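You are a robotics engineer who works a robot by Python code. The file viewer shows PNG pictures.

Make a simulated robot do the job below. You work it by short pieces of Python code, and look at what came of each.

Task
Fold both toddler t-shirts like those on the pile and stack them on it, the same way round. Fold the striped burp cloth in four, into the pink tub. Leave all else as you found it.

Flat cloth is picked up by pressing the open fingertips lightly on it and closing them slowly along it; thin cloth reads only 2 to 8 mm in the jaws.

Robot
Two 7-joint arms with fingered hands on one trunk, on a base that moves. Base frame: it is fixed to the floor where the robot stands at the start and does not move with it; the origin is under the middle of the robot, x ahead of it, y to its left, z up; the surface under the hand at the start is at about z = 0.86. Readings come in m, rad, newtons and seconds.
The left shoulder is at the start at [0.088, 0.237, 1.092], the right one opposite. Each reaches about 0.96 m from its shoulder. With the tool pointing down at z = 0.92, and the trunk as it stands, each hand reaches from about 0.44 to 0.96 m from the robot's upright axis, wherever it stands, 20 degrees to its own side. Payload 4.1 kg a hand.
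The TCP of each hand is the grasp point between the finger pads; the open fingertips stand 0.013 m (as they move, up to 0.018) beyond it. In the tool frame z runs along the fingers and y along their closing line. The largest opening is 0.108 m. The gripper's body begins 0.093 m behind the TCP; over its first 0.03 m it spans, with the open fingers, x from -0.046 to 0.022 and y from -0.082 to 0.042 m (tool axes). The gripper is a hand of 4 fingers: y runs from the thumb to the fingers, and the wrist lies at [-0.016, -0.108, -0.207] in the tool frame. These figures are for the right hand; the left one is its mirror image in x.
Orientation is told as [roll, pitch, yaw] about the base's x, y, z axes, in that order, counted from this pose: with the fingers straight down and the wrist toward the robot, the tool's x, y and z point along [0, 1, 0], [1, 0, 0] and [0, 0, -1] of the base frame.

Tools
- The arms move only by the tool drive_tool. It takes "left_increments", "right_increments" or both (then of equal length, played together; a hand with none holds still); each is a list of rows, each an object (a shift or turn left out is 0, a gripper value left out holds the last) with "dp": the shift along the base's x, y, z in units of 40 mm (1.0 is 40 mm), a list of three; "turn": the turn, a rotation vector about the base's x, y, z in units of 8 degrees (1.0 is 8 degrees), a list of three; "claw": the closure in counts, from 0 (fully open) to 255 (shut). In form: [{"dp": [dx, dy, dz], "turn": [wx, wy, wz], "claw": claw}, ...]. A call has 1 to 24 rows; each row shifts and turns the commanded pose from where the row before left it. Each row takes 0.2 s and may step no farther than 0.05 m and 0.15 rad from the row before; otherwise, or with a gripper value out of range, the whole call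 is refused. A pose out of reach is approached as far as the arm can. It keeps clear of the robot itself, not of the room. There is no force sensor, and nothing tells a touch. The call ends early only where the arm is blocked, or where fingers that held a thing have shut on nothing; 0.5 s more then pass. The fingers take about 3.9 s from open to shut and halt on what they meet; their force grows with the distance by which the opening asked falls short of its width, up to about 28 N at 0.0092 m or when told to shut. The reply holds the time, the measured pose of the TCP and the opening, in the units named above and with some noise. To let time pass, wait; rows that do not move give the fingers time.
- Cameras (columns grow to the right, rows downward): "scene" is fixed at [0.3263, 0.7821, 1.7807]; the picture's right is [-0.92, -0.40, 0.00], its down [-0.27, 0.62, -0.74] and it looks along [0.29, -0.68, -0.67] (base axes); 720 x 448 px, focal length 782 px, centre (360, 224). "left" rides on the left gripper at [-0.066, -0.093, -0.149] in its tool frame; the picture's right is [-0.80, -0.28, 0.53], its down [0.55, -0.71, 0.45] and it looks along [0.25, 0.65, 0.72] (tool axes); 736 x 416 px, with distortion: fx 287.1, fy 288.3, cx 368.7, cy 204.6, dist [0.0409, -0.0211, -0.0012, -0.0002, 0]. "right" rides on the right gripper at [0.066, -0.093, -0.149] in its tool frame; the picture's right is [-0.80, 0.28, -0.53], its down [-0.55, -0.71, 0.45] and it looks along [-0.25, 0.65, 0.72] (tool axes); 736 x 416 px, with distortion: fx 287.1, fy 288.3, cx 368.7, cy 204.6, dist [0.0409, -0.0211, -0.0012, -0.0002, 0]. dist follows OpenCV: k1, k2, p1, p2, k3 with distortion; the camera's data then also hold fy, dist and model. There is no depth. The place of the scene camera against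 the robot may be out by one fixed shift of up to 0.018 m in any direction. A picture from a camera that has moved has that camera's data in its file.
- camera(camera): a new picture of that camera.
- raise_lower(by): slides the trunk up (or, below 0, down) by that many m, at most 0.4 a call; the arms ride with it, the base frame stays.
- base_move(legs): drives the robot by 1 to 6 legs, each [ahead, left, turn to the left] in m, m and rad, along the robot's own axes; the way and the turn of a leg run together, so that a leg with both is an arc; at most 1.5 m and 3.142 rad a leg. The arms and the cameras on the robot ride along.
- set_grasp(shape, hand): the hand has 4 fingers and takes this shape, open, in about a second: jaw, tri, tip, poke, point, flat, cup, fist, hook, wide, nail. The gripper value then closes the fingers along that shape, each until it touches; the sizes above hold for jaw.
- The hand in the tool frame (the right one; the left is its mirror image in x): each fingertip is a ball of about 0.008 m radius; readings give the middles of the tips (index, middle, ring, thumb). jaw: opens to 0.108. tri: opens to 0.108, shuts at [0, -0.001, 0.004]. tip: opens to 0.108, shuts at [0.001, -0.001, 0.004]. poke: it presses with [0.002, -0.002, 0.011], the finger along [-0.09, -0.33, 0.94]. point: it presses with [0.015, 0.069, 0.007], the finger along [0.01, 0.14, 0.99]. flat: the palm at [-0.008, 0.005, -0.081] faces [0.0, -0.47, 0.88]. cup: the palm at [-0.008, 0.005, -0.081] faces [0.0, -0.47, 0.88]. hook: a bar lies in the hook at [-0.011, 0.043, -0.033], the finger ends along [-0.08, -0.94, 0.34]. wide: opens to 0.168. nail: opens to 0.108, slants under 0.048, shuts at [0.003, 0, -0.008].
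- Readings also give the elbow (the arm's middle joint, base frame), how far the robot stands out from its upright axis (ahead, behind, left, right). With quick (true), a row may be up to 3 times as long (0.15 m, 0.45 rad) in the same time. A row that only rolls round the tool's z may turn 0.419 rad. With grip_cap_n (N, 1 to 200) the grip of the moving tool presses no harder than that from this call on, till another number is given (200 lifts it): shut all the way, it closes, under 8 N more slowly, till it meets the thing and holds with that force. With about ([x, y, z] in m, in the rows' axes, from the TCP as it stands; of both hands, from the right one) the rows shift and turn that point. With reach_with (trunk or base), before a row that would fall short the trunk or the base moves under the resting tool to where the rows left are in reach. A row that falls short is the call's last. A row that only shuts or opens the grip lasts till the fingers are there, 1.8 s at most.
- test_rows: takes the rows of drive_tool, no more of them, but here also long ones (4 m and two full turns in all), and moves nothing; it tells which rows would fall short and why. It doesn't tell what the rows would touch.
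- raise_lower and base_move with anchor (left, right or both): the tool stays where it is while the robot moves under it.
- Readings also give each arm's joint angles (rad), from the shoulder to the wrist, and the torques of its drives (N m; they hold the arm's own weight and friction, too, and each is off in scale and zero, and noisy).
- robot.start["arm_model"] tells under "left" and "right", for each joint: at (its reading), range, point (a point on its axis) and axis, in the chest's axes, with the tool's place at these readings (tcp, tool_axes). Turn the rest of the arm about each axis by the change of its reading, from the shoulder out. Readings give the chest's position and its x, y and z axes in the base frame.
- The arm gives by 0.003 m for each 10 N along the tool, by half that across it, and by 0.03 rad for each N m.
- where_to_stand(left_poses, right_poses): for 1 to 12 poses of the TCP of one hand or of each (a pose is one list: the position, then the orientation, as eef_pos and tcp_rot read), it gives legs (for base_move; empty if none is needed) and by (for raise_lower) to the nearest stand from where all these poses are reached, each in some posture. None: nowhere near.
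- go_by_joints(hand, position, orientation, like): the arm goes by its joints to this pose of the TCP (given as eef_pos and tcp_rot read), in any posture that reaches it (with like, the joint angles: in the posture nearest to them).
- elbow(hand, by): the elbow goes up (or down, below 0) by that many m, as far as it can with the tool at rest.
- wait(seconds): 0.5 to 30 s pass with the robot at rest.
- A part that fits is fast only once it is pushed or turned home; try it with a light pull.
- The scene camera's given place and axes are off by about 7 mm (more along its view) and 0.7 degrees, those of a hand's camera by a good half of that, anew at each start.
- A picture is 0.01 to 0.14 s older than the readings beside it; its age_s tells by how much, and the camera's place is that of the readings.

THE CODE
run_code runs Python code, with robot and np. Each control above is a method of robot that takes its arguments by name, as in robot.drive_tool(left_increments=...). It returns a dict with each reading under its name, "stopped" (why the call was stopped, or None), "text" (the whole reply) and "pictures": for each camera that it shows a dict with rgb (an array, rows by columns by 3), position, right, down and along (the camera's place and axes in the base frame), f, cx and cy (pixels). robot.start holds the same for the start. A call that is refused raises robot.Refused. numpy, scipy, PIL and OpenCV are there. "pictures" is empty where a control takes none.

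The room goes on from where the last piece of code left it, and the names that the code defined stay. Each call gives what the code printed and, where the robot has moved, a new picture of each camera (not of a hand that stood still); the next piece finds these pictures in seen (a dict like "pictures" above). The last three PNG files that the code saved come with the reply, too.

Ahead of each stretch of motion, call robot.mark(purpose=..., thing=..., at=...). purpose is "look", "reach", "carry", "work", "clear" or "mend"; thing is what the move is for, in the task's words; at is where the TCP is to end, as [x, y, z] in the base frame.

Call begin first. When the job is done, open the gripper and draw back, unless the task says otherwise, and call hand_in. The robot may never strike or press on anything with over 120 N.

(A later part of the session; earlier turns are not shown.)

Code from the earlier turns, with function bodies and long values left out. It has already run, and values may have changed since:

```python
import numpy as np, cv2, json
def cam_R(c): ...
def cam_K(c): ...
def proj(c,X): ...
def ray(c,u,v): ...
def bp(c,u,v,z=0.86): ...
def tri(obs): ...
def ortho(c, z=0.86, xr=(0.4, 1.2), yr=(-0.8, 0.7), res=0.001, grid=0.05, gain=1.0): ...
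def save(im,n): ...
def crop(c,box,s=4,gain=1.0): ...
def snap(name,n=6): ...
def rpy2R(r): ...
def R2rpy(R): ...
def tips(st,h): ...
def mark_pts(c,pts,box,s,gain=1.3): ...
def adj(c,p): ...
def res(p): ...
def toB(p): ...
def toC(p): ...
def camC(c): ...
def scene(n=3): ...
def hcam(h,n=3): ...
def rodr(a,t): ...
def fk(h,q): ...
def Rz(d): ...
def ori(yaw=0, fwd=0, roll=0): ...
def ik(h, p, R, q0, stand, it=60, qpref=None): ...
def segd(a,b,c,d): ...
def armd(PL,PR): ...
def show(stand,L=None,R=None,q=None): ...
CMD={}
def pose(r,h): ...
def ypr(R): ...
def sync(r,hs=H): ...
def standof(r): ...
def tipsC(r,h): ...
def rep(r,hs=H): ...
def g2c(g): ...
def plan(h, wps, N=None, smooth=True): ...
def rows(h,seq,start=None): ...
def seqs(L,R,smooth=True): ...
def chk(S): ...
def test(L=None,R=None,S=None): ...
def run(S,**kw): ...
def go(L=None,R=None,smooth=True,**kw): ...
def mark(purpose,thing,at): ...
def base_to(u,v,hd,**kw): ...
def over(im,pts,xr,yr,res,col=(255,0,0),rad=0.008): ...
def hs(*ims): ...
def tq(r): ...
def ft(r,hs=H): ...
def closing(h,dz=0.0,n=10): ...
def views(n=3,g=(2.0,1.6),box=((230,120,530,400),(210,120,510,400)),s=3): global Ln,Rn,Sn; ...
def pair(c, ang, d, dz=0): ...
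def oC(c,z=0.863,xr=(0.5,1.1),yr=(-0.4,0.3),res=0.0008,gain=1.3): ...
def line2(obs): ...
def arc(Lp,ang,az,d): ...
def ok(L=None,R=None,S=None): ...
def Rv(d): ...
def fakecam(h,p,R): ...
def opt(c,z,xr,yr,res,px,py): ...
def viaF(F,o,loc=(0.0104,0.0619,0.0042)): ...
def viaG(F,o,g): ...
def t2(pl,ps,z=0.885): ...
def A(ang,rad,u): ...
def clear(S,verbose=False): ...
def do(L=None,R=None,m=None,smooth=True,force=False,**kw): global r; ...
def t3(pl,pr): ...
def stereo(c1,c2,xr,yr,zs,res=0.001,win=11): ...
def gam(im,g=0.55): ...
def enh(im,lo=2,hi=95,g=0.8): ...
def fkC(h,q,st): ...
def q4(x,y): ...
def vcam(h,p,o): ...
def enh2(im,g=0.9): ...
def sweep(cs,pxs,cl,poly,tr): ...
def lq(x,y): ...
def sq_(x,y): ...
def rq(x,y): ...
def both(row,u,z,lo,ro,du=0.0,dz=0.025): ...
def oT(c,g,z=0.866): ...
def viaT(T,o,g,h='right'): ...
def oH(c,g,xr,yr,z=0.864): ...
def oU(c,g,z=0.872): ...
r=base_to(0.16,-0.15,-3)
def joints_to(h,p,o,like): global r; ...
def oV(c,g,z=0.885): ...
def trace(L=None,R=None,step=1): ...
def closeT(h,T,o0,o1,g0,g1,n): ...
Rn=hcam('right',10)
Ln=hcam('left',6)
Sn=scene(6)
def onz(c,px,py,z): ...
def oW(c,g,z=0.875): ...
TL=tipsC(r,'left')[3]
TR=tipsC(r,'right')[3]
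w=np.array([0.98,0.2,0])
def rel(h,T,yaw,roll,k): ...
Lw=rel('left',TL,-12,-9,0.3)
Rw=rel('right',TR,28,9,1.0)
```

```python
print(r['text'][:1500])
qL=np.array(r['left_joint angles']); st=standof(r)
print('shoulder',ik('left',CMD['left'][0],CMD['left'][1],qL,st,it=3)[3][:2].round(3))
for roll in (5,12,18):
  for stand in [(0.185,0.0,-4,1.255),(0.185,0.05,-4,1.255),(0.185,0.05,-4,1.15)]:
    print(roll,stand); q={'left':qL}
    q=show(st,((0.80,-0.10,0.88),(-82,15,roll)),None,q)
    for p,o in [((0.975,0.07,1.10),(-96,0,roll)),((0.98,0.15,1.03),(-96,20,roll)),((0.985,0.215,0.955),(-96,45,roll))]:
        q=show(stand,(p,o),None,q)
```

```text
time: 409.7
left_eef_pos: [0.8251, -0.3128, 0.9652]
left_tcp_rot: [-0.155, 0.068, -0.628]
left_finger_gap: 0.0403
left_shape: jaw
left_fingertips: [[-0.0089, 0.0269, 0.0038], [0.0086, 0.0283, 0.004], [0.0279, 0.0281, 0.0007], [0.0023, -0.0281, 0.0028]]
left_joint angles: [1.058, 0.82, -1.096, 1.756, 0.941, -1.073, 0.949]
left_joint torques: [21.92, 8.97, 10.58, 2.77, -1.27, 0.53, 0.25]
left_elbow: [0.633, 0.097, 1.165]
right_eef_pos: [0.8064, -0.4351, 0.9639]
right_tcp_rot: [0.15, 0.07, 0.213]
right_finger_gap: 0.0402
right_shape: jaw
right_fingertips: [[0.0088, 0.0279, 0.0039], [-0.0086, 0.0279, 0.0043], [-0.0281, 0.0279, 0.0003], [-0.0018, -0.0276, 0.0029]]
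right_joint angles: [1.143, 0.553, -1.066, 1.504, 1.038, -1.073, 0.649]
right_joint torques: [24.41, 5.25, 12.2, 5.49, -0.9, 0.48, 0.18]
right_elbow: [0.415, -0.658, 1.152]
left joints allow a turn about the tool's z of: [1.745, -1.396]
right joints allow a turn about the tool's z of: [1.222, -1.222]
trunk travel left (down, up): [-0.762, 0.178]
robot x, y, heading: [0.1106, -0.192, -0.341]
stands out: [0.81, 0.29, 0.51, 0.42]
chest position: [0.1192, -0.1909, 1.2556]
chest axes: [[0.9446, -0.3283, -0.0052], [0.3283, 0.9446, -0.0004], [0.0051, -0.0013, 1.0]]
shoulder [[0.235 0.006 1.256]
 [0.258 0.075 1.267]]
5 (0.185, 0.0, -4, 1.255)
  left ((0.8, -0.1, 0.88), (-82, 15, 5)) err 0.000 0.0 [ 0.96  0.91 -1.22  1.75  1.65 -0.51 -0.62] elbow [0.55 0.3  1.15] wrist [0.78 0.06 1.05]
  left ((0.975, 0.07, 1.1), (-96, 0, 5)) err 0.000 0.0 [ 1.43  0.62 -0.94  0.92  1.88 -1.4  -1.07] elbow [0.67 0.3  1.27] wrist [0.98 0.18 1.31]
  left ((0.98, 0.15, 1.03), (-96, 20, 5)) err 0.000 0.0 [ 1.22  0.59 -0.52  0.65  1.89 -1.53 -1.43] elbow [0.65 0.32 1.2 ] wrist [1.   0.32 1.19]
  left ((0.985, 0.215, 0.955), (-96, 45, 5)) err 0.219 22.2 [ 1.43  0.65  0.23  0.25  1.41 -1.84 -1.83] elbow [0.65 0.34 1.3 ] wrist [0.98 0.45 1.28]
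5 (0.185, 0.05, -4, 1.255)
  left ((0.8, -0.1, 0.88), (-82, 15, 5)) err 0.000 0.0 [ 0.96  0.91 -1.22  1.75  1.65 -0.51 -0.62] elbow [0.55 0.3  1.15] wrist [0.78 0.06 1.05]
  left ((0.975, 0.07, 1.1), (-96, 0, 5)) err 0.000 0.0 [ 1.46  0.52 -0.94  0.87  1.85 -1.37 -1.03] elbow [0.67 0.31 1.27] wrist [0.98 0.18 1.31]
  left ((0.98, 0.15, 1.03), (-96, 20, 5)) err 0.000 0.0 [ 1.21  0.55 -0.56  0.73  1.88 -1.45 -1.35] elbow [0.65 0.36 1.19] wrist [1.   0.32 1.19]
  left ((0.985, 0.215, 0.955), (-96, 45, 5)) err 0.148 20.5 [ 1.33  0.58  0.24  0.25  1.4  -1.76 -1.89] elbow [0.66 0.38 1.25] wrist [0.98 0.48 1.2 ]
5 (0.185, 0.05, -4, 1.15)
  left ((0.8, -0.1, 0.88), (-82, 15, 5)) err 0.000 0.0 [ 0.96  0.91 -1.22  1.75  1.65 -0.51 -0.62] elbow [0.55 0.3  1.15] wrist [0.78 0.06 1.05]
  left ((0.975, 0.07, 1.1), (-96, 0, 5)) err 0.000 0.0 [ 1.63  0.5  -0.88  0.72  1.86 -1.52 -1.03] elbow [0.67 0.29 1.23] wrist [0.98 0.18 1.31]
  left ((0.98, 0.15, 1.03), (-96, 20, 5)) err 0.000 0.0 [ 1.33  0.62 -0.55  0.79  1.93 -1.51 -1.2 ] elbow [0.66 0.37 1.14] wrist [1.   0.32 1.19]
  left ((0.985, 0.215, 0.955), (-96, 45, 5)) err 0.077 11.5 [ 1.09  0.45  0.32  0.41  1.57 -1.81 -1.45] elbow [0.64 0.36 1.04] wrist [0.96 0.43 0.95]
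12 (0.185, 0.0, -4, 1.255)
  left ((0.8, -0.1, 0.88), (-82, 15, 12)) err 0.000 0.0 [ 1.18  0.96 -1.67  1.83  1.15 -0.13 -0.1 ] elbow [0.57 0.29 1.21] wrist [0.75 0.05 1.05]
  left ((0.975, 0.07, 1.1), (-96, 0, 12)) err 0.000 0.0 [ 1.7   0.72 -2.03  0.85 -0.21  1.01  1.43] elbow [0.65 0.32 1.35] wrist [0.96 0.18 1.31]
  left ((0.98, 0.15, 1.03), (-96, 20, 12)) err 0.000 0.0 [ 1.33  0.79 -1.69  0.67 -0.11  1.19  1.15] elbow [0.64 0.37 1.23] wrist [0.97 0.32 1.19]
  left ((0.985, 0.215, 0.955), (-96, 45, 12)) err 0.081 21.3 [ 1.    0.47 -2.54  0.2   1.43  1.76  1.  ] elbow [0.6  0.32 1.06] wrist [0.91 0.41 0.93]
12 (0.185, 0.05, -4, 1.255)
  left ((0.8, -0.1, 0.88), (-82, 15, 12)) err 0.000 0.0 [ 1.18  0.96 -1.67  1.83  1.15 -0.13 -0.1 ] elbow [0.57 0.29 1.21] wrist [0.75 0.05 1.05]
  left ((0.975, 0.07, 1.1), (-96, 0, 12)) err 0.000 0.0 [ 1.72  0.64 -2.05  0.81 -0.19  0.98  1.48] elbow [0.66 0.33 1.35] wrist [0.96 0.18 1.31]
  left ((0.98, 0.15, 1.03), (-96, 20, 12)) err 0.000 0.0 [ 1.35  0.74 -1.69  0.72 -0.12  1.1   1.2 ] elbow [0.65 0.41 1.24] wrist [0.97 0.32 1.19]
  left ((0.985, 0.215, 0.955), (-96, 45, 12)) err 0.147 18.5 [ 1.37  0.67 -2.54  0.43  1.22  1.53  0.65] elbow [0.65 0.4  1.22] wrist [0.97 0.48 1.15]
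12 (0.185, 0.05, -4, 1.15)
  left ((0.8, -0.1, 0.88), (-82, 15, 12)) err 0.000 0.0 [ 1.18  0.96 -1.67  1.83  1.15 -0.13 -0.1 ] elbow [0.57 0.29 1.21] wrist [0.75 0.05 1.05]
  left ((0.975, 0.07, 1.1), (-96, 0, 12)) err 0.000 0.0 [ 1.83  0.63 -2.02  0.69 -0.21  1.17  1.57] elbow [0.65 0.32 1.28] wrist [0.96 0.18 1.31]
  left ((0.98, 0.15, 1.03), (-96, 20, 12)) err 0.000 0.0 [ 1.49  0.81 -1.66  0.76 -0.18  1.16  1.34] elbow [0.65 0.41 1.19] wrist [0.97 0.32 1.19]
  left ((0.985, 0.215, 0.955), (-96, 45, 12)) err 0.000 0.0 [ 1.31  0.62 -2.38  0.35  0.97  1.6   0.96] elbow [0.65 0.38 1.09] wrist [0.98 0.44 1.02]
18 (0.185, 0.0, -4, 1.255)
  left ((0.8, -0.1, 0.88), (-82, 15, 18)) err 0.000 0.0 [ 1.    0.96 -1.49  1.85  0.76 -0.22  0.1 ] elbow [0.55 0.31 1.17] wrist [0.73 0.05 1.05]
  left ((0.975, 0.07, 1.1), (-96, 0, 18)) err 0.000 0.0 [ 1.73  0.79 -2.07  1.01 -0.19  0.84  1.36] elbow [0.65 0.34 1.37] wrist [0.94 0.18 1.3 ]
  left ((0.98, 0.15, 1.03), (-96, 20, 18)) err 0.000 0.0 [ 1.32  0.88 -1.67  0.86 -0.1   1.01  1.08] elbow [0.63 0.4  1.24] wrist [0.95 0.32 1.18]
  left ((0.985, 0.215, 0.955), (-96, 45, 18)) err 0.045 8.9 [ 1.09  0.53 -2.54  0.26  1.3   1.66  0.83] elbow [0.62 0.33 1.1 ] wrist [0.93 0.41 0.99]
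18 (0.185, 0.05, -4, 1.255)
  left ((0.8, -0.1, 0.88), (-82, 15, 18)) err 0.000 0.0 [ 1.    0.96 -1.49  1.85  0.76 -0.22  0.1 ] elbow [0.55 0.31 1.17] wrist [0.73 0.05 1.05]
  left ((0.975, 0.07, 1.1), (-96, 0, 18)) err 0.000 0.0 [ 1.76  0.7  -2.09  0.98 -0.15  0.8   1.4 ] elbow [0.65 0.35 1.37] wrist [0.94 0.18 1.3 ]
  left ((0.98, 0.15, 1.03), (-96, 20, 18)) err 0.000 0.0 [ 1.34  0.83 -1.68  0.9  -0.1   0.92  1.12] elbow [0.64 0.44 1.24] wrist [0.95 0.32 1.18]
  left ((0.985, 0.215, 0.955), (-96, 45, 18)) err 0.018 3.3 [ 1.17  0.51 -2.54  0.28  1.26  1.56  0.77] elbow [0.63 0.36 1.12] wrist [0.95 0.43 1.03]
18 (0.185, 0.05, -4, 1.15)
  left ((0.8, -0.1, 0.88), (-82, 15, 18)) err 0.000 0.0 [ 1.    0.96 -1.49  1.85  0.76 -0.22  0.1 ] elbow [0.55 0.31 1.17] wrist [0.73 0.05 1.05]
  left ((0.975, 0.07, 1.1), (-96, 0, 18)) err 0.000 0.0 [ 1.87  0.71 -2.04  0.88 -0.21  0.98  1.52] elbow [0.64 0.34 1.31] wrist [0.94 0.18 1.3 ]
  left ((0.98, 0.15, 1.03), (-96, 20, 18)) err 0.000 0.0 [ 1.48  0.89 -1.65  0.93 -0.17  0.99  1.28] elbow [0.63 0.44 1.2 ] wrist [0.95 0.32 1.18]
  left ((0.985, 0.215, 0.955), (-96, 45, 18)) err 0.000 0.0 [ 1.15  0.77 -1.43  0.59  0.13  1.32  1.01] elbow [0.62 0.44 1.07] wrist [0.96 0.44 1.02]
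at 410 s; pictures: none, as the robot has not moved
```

```python
def tipL(i,o,g,h='left'):
    sx=1 if h=='right' else -1
    loc=[(sx*0.009,g/2+0.008,0.004),(-sx*0.009,g/2+0.008,0.0042),(-sx*0.028,g/2+0.008,0.0005),(sx*(0.001-0.008*g/0.108),-(g/2+0.008),0.003)][i]
    return ori(*o)@np.array(loc)
sh=np.array([-0.026,-0.184,0])
Rw=[(8,(0.84,-0.33,1.0),(28,0,9),0.04)]
for roll in (14,20,26):
    print('roll',roll)
    Lw=[(10,(0.80,-0.085,0.93),(-82,10,roll),0.04),(13,(0.80,-0.09,0.875),(-82,12,roll),0.04),(15,(0.80,-0.10,0.875),(-82,20,roll),0.0),
        (22,(0.80,-0.13,1.07),(-88,25,roll),None),(28,np.array([0.975,0.09,1.09])+sh,(-96,25,roll),None),(34,np.array([0.985,0.215,0.955])+sh,(-96,38,roll),None)]
    trace(Lw,Rw,3)
```

```text
roll 14
0  l [ 1.03  0.85 -1.1   1.77  0.95 -1.01  0.84] el [0.57 0.27 1.16] e 0.000 r [ 1.14  0.56 -1.06  1.49  1.06 -1.06  0.62] el [ 0.57 -0.53  1.15] e 0.000 0.14
3  l [ 0.98  0.92 -1.13  1.9   0.93 -0.85  0.58] el [0.55 0.3  1.16] e 0.000 r [ 1.08  0.7  -1.02  1.65  1.07 -1.06  0.62] el [ 0.55 -0.58  1.16] e 0.000 0.19
6  l [ 0.97  0.98 -1.18  1.96  0.99 -0.68  0.24] el [0.54 0.32 1.17] e 0.000 r [ 1.03  0.84 -0.98  1.77  1.1  -1.04  0.6 ] el [ 0.52 -0.63  1.16] e 0.000 0.24
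9  l [ 1.02  1.01 -1.29  1.94  1.22 -0.51 -0.24] el [0.54 0.32 1.19] e 0.000 r [ 1.01  0.88 -0.96  1.8   1.12 -1.03  0.59] el [ 0.51 -0.64  1.17] e 0.000 0.26
12  l [ 0.93  0.94 -1.3   1.85  1.18 -0.43 -0.3 ] el [0.54 0.31 1.15] e 0.000 r [ 1.01  0.88 -0.97  1.8   1.12 -1.03  0.59] el [ 0.51 -0.64  1.17] e 0.000 0.27
15  l [ 0.93  0.95 -1.3   1.85  1.36 -0.27 -0.46] el [0.54 0.31 1.15] e 0.000 r [ 1.01  0.88 -0.97  1.8   1.12 -1.03  0.59] el [ 0.51 -0.64  1.17] e 0.000 0.26
18  l [ 1.05  1.03 -1.22  1.95  1.52 -0.36 -0.46] el [0.55 0.32 1.2 ] e 0.000 r [ 1.01  0.88 -0.97  1.8   1.12 -1.02  0.59] el [ 0.51 -0.64  1.17] e 0.000 0.21
21  l [ 1.12  1.06 -1.09  1.98  1.72 -0.48 -0.53] el [0.55 0.32 1.23] e 0.000 r [ 1.01  0.88 -0.97  1.8   1.12 -1.02  0.59] el [ 0.51 -0.64  1.17] e 0.000 0.22
24  l [ 1.13  0.91 -0.9   1.61  2.02 -0.77 -0.92] el [0.58 0.28 1.21] e 0.000 r [ 1.01  0.89 -0.97  1.8   1.12 -1.02  0.59] el [ 0.51 -0.64  1.17] e 0.000 0.23
27  l [ 1.21  0.71 -0.75  1.09  2.1  -1.12 -1.24] el [0.61 0.21 1.21] e 0.000 r [ 1.01  0.89 -0.97  1.8   1.12 -1.02  0.59] el [ 0.51 -0.64  1.17] e 0.000 0.28
30  l [ 1.11  0.68 -0.6   0.92  2.14 -1.25 -1.44] el [0.6  0.21 1.18] e 0.000 r [ 1.01  0.89 -0.97  1.8   1.12 -1.02  0.59] el [ 0.51 -0.64  1.17] e 0.000 0.31
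33  l [ 1.17  0.49  0.09  0.23  1.61 -1.62 -1.89] el [0.62 0.16 1.18] e 0.014 r [ 1.01  0.89 -0.97  1.8   1.12 -1.02  0.59] el [ 0.51 -0.64  1.17] e 0.000 0.38
left hand would fall short: row 24 (row 24: the arm is stretched; short by 0.018 m and 0.017 rad; the last pose is in reach with the trunk moved by -0
roll 20
0  l [ 1.03  0.85 -1.11  1.78  0.93 -1.01  0.85] el [0.57 0.27 1.16] e 0.000 r [ 1.14  0.56 -1.06  1.49  1.06 -1.06  0.62] el [ 0.57 -0.53  1.15] e 0.000 0.14
3  l [ 0.97  0.92 -1.14  1.92  0.85 -0.86  0.62] el [0.55 0.3  1.16] e 0.000 r [ 1.08  0.7  -1.02  1.65  1.07 -1.06  0.62] el [ 0.55 -0.58  1.16] e 0.000 0.19
6  l [ 0.95  0.98 -1.2   1.99  0.83 -0.68  0.32] el [0.54 0.32 1.16] e 0.000 r [ 1.03  0.84 -0.98  1.77  1.1  -1.04  0.6 ] el [ 0.52 -0.63  1.16] e 0.000 0.24
9  l [ 0.99  1.02 -1.32  1.98  0.92 -0.47 -0.06] el [0.54 0.32 1.18] e 0.000 r [ 1.01  0.88 -0.96  1.8   1.12 -1.03  0.59] el [ 0.51 -0.64  1.17] e 0.000 0.26
12  l [ 0.88  0.94 -1.31  1.88  0.85 -0.39 -0.09] el [0.53 0.32 1.14] e 0.000 r [ 1.01  0.88 -0.97  1.8   1.12 -1.03  0.59] el [ 0.51 -0.64  1.17] e 0.000 0.27
15  l [ 0.85  0.95 -1.29  1.87  0.87 -0.23 -0.12] el [0.52 0.32 1.13] e 0.000 r [ 1.01  0.88 -0.97  1.8   1.12 -1.03  0.59] el [ 0.51 -0.64  1.17] e 0.000 0.26
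18  l [ 1.04  1.05 -1.32  2.    1.04 -0.25 -0.09] el [0.54 0.33 1.2 ] e 0.000 r [ 1.01  0.88 -0.97  1.8   1.12 -1.02  0.59] el [ 0.51 -0.64  1.17] e 0.000 0.21
21  l [ 1.28  1.13 -1.41  2.06  1.35 -0.21 -0.21] el [0.55 0.33 1.28] e 0.000 r [ 1.01  0.88 -0.97  1.8   1.12 -1.02  0.59] el [ 0.51 -0.64  1.17] e 0.000 0.22
24  l [ 1.2   0.99 -1.08  1.71  2.03 -0.55 -0.93] el [0.57 0.3  1.24] e 0.000 r [ 1.01  0.89 -0.97  1.8   1.12 -1.02  0.59] el [ 0.51 -0.64  1.17] e 0.000 0.23
27  l [ 1.2   0.8  -0.85  1.23  2.14 -0.94 -1.26] el [0.6  0.24 1.22] e 0.000 r [ 1.01  0.89 -0.97  1.8   1.12 -1.02  0.59] el [ 0.51 -0.64  1.17] e 0.000 0.28
30  l [ 1.06  0.76 -0.67  1.08  2.2  -1.07 -1.46] el [0.59 0.24 1.17] e 0.000 r [ 1.01  0.89 -0.97  1.8   1.12 -1.02  0.59] el [ 0.51 -0.64  1.17] e 0.000 0.31
33  l [ 1.04  0.61 -0.44  0.52  2.19 -1.4  -1.85] el [0.6  0.2  1.14] e 0.000 r [ 1.01  0.89 -0.97  1.8   1.12 -1.02  0.59] el [ 0.51 -0.64  1.17] e 0.000 0.38
every row is in reach
roll 26
0  l [ 1.03  0.85 -1.11  1.78  0.92 -1.01  0.86] el [0.57 0.27 1.16] e 0.000 r [ 1.14  0.56 -1.06  1.49  1.06 -1.06  0.62] el [ 0.57 -0.53  1.15] e 0.000 0.14
3  l [ 0.97  0.92 -1.15  1.94  0.78 -0.88  0.65] el [0.55 0.3  1.16] e 0.000 r [ 1.08  0.7  -1.02  1.65  1.07 -1.06  0.62] el [ 0.55 -0.58  1.16] e 0.000 0.19
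6  l [ 0.92  0.97 -1.21  2.01  0.68 -0.7   0.4 ] el [0.53 0.32 1.15] e 0.000 r [ 1.03  0.84 -0.98  1.77  1.1  -1.04  0.6 ] el [ 0.52 -0.63  1.16] e 0.000 0.24
9  l [ 0.93  1.01 -1.31  2.    0.65 -0.48  0.08] el [0.53 0.33 1.16] e 0.000 r [ 1.01  0.88 -0.96  1.8   1.12 -1.03  0.59] el [ 0.51 -0.64  1.17] e 0.000 0.26
12  l [ 0.81  0.93 -1.29  1.9   0.56 -0.4   0.06] el [0.52 0.32 1.12] e 0.000 r [ 1.01  0.88 -0.97  1.8   1.12 -1.03  0.59] el [ 0.51 -0.64  1.17] e 0.000 0.27
15  l [ 0.74  0.92 -1.23  1.87  0.53 -0.26  0.07] el [0.5  0.32 1.1 ] e 0.000 r [ 1.01  0.88 -0.97  1.8   1.12 -1.03  0.59] el [ 0.51 -0.64  1.17] e 0.000 0.26
18  l [ 0.94  1.02 -1.26  2.01  0.67 -0.28  0.13] el [0.53 0.33 1.17] e 0.000 r [ 1.01  0.88 -0.97  1.8   1.12 -1.02  0.59] el [ 0.51 -0.64  1.17] e 0.000 0.21
21  l [ 1.14  1.11 -1.32  2.08  0.86 -0.24  0.12] el [0.54 0.34 1.24] e 0.000 r [ 1.01  0.88 -0.97  1.8   1.12 -1.02  0.59] el [ 0.51 -0.64  1.17] e 0.000 0.22
24  l [ 1.72  1.02 -2.07  1.8   1.12  0.32  0.11] el [0.58 0.26 1.38] e 0.000 r [ 1.01  0.89 -0.97  1.8   1.12 -1.02  0.59] el [ 0.51 -0.64  1.17] e 0.000 0.23
27  l [ 1.73  0.85 -2.27  1.33  0.83  0.71  0.51] el [0.61 0.21 1.37] e 0.000 r [ 1.01  0.89 -0.97  1.8   1.12 -1.02  0.59] el [ 0.51 -0.64  1.17] e 0.000 0.28
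30  l [ 1.53  0.89 -2.14  1.19  0.75  0.85  0.51] el [0.6  0.24 1.3 ] e 0.000 r [ 1.01  0.89 -0.97  1.8   1.12 -1.02  0.59] el [ 0.51 -0.64  1.17] e 0.000 0.31
33  l [ 1.23  0.79 -2.06  0.77  0.73  1.18  0.53] el [0.6  0.24 1.19] e 0.000 r [ 1.01  0.89 -0.97  1.8   1.12 -1.02  0.59] el [ 0.51 -0.64  1.17] e 0.000 0.38
every row is in reach
at 410 s; pictures: scene
```

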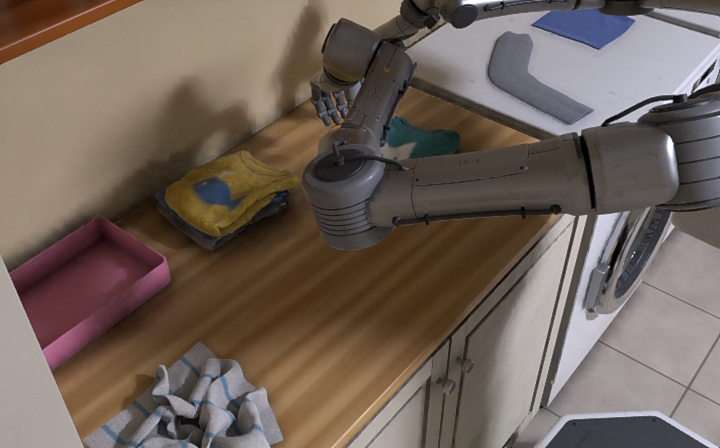

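```python
I0=np.array([0.797,-0.109,0.8775]); o0=(-82,15,20); g0=0.04
p0=I0-tipL(0,o0,g0); print(p0,p0+tipL(3,o0,g0))
Lw=[(10,p0+[0,0.003,0.05],o0,g0),(16,p0,o0,g0)]
Rw=[(8,(0.84,-0.33,0.99),(35,5,9),0.04)]
do(Lw,Rw,m=('reach','teal toddler t-shirt'))
print(np.round(tipsC(r,'left'),3))
views(5,g=(2.2,1.8))
save(hs(oW(Ln,1.6,0.88),oW(Rn,2.0,0.88),oW(Sn,1.6,0.88)),'s.png')
```

```text
[ 0.80000983 -0.07947835  0.87685706] [ 0.79916583 -0.05284658  0.8675356 ]
t 413.9 stopped: None stand [ 0.159 -0.154 -3.638  1.255]
  left [ 0.7996 -0.0814  0.8805] [-82.4  14.9  20. ] d [-0.4 -1.9  3.6] gap 0.0397 tipz [0.873  0.879  0.8883 0.8635] q [ 0.9   0.99 -1.36  1.92  0.78 -0.3  -0.02] elb [0.53 0.33 1.14]
  right [ 0.8406 -0.3311  0.9894] [35.2  4.9  8.7] d [ 0.6 -1.1 -0.6] gap 0.0403 tipz [0.9813 0.9782 0.9792 0.9759] q [ 0.95  0.93 -0.94  1.84  1.16 -0.91  0.43] elb [ 0.49 -0.66  1.16]
[[ 0.796 -0.11   0.881]
 [ 0.813 -0.107  0.887]
 [ 0.829 -0.103  0.896]
 [ 0.799 -0.055  0.871]]
at 414 s; pictures: scene, right, left, h.png, s.png
```

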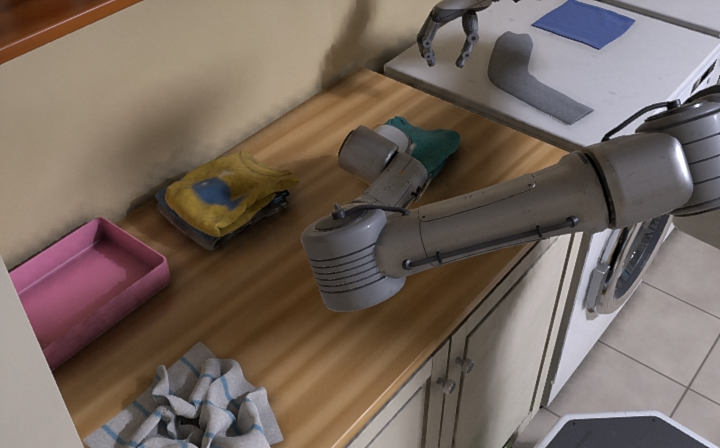

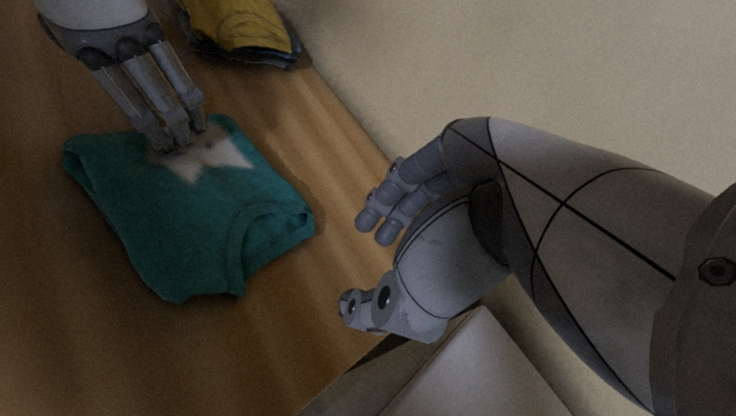

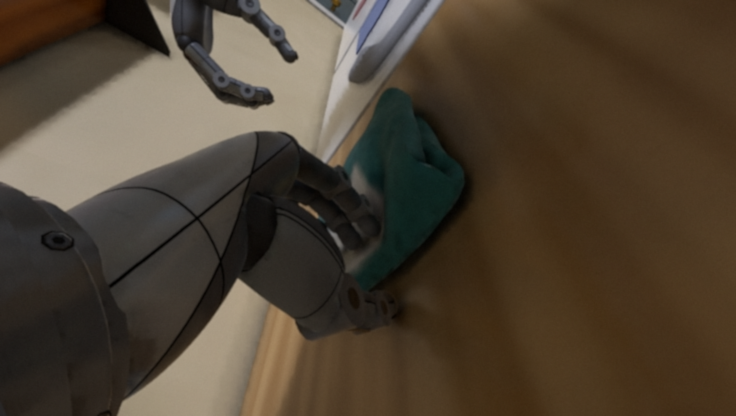

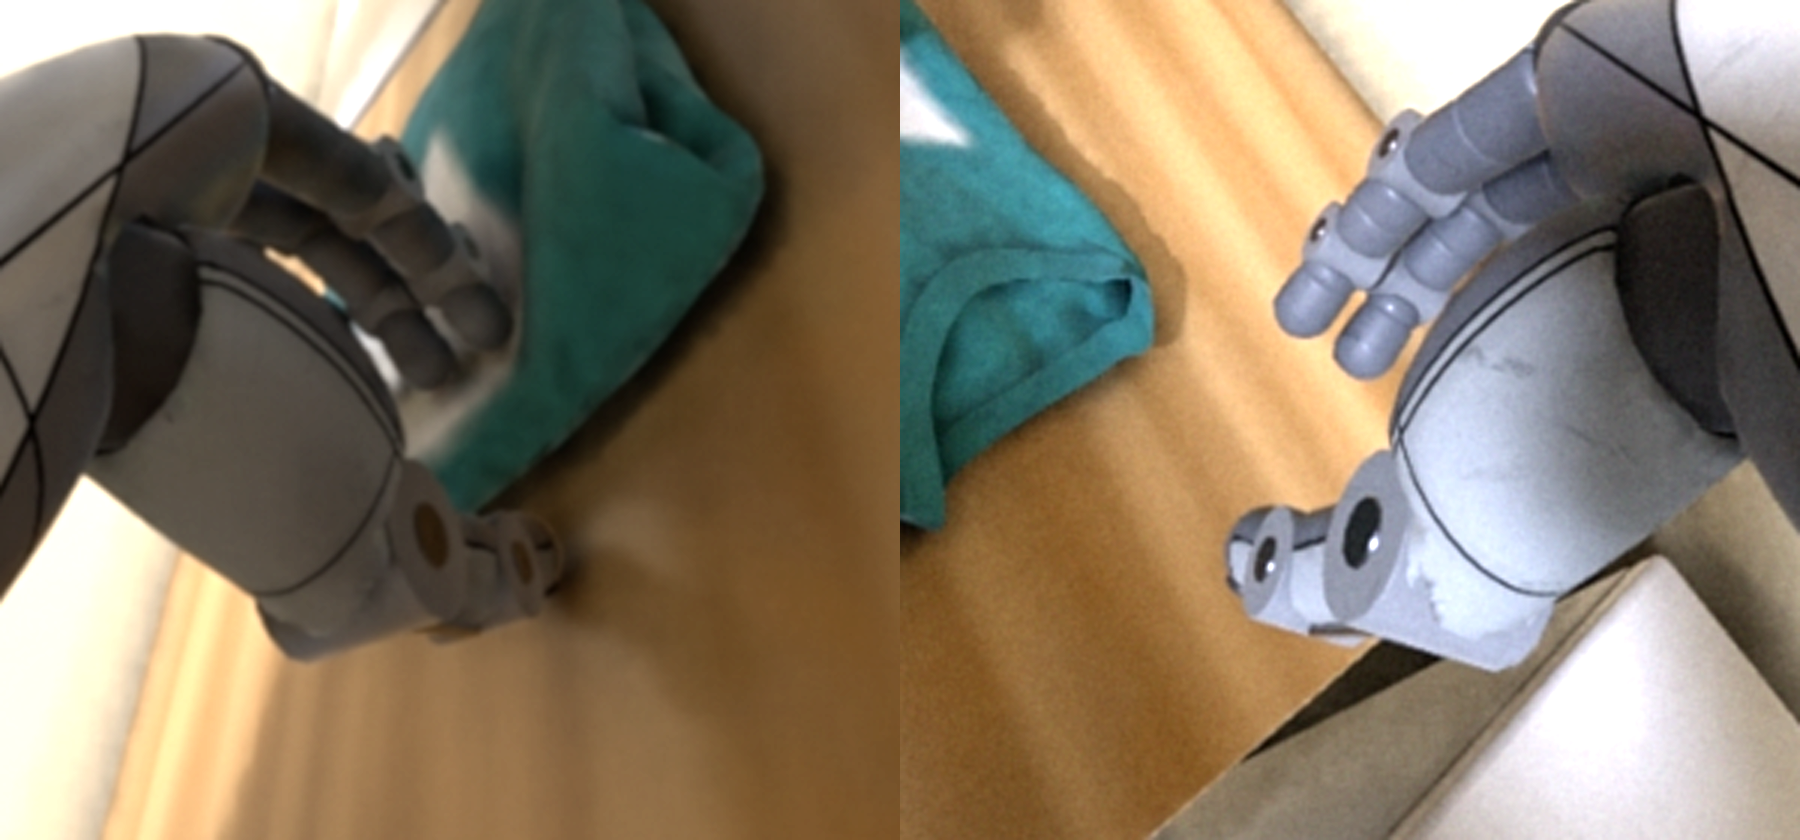

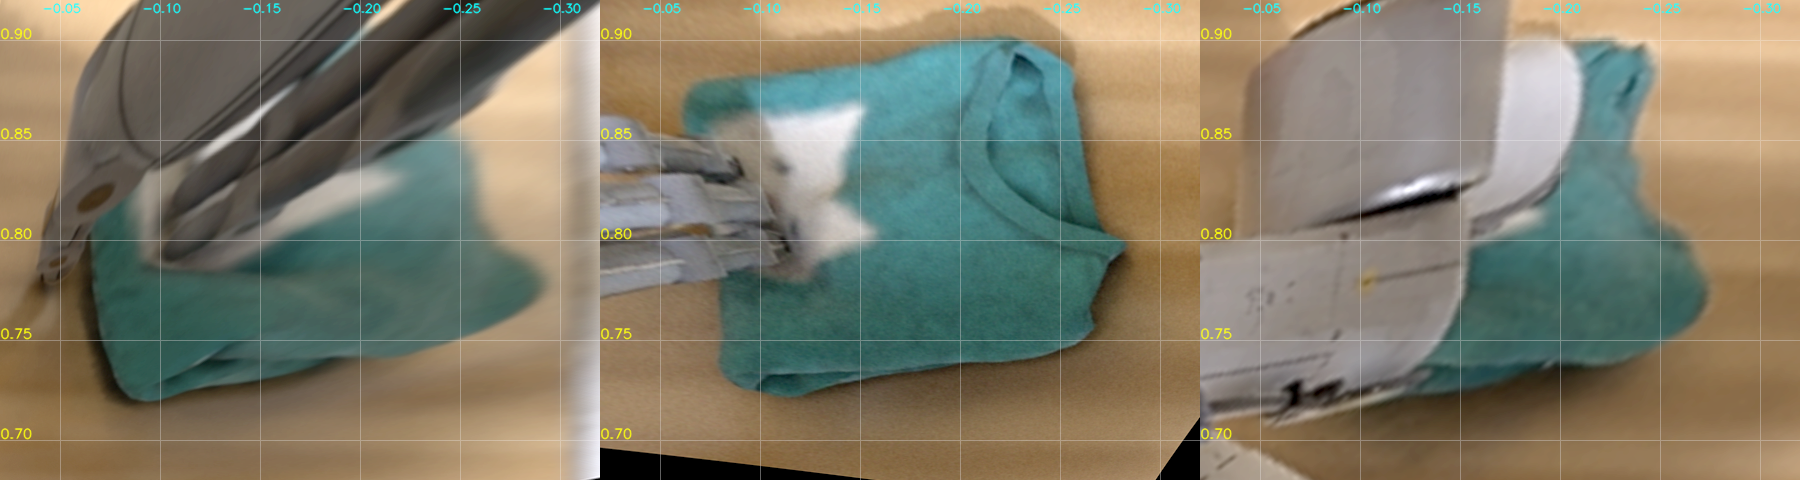

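```python
I0=np.array([0.797,-0.109,0.8785])
Lw=[]
for n,g,p in [(1,0.036,18),(2,0.032,20.5),(3,0.028,22.5),(4,0.024,23.5),(5,0.020,24),(6,0.016,24),(7,0.012,24)]:
    Lw.append((n,I0-tipL(0,(-82,p,20),g),(-82,p,20),g))
Lw+=[(9,Lw[-1][1],None,0.0),(13,None,None,0.0)]
trace(Lw,None,3)
do(Lw,None,m=('reach','teal toddler t-shirt'),smooth=False)
print(np.round(tipsC(r,'left'),3))
views(5,g=(2.2,2.2),box=((60,60,300,284),(260,140,500,364)),s=3.75)
```

```text
0  l [ 0.88  0.99 -1.37  1.87  0.81 -0.21 -0.04] el [0.52 0.33 1.14] e 0.000 0.28
3  l [ 0.84  0.98 -1.35  1.84  0.81 -0.1  -0.05] el [0.51 0.33 1.13] e 0.000 0.27
6  l [ 0.84  0.97 -1.34  1.84  0.8  -0.11 -0.04] el [0.51 0.33 1.13] e 0.000 0.26
9  l [ 0.84  0.97 -1.34  1.84  0.8  -0.1  -0.03] el [0.51 0.33 1.13] e 0.000 0.26
12  l [ 0.84  0.97 -1.34  1.84  0.79 -0.1  -0.03] el [0.51 0.33 1.13] e 0.000 0.26
every row is in reach
t 418.1 stopped: None stand [ 0.159 -0.154 -3.638  1.255]
  left [ 0.8028 -0.0935  0.8802] [-82.2  24.   20.1] d [ 1.  -0.9  1.1] gap 0.0031 tipz [0.867  0.8771 0.8833 0.8688] q [ 0.81  0.96 -1.3   1.87  0.78 -0.14 -0.04] elb [0.51 0.33 1.12]
[[ 0.79  -0.107  0.875]
 [ 0.817 -0.104  0.885]
 [ 0.829 -0.092  0.891]
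 [ 0.802 -0.091  0.877]]
at 419 s; pictures: scene, left, h.png
```

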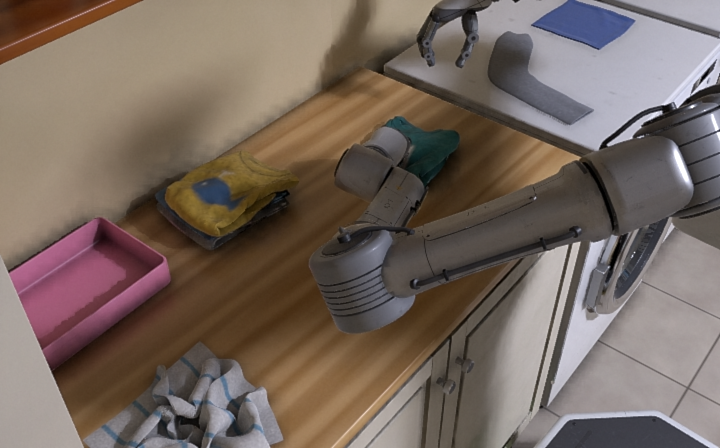

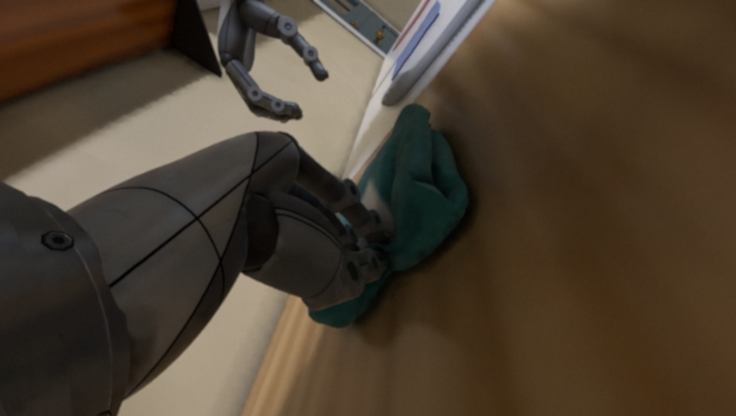

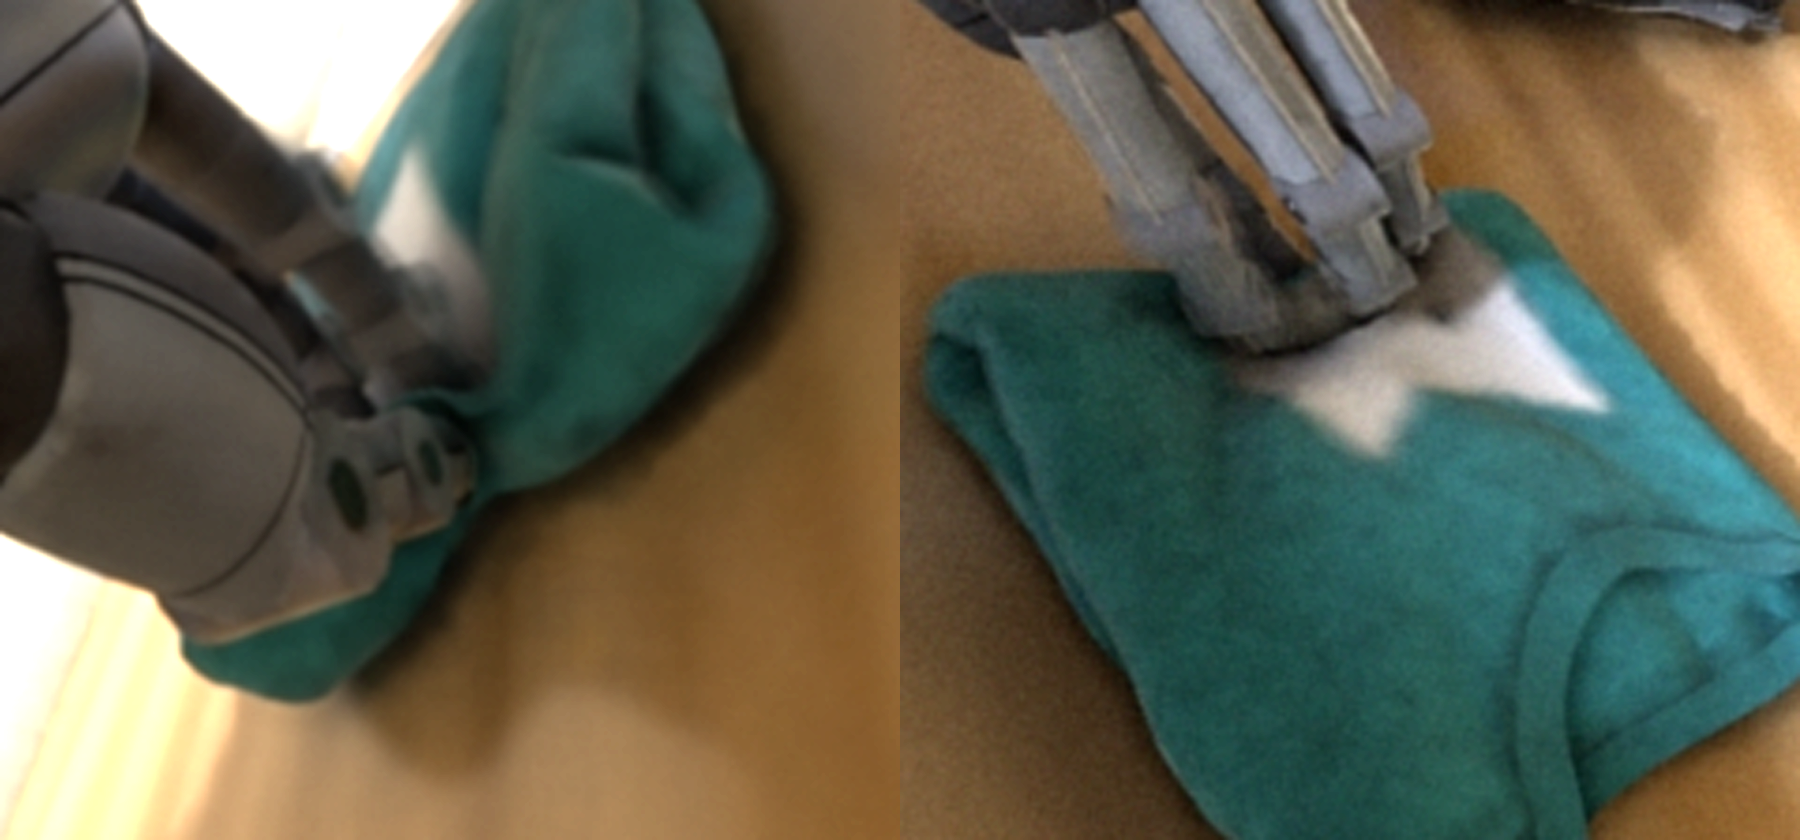

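```python
ims=[]
for i in range(3):
    x=robot.camera(camera='left'); c=x['pictures']['left']
    print(x.get('left_fingertips'),x.get('left_finger_gap'))
    ims.append(gam(crop(c,(320,180,430,310),5.5,2.0),0.75))
save(hs(*ims),'h.png')
ims=[]
for i in range(2):
    c=robot.camera(camera='right')['pictures']['right']; ims.append(gam(crop(c,(110,90,230,190),7.5,2.2),0.75))
save(hs(*ims),'h2.png'); print(r['left_fingertips'])
```

```text
None None
None None
None None
[[-0.017, 0.0088, 0.004], [0.0112, 0.0132, 0.0047], [0.028, 0.0068, 0.0005], [-0.0015, -0.0042, 0.0014]]
at 419 s; pictures: h.png, h2.png
```

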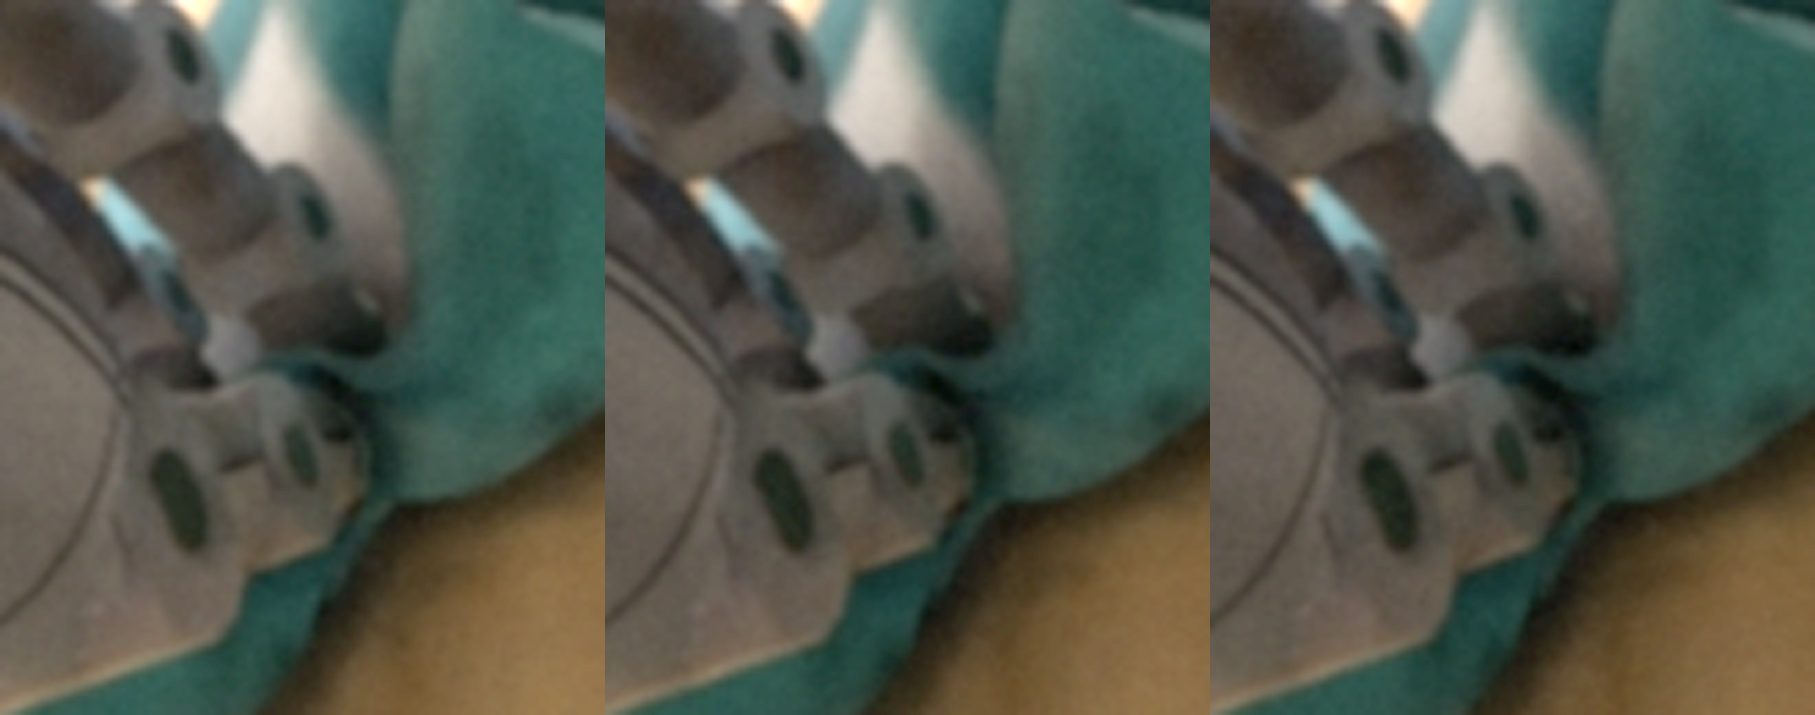

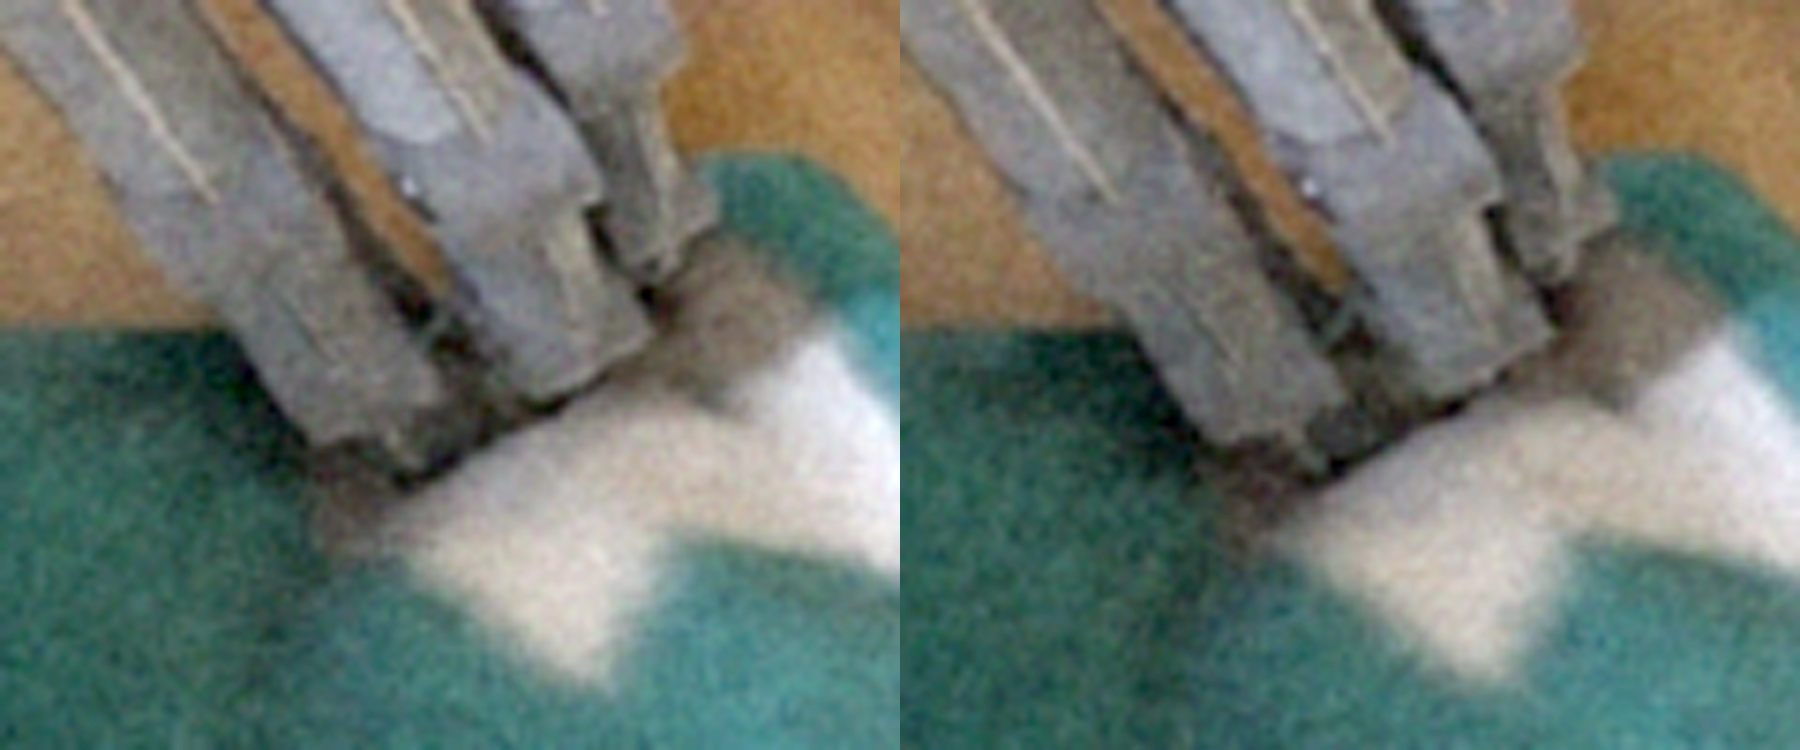

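```python
p=CMD['left'][0].copy()
do([(7,p+[0.002,-0.008,0.05],(-82,22,20),None)],None,m=('carry','teal toddler t-shirt'))
print(r['left_fingertips'])
views(3,g=(2.2,2.2),box=((60,30,300,254),(260,120,500,344)),s=3.75)
save(gam(crop(Ln,(300,170,450,330),6,2.0),0.75),'h2.png')
```

```text
t 420.9 stopped: None stand [ 0.159 -0.154 -3.638  1.255]
  left [ 0.8048 -0.1013  0.9296] [-82.1  22.3  20. ] d [ 1.  -0.7  0.5] gap 0.0018 tipz [0.9185 0.9245 0.9312 0.9203] q [ 0.89  1.   -1.28  1.96  0.8  -0.25  0.02] elb [0.52 0.34 1.15]
[[-0.0107, 0.0124, 0.0051], [0.0109, 0.0107, 0.0053], [0.0278, 0.004, 0.0008], [-0.0018, -0.0015, 0.0002]]
at 421 s; pictures: scene, left, h.png, h2.png
```

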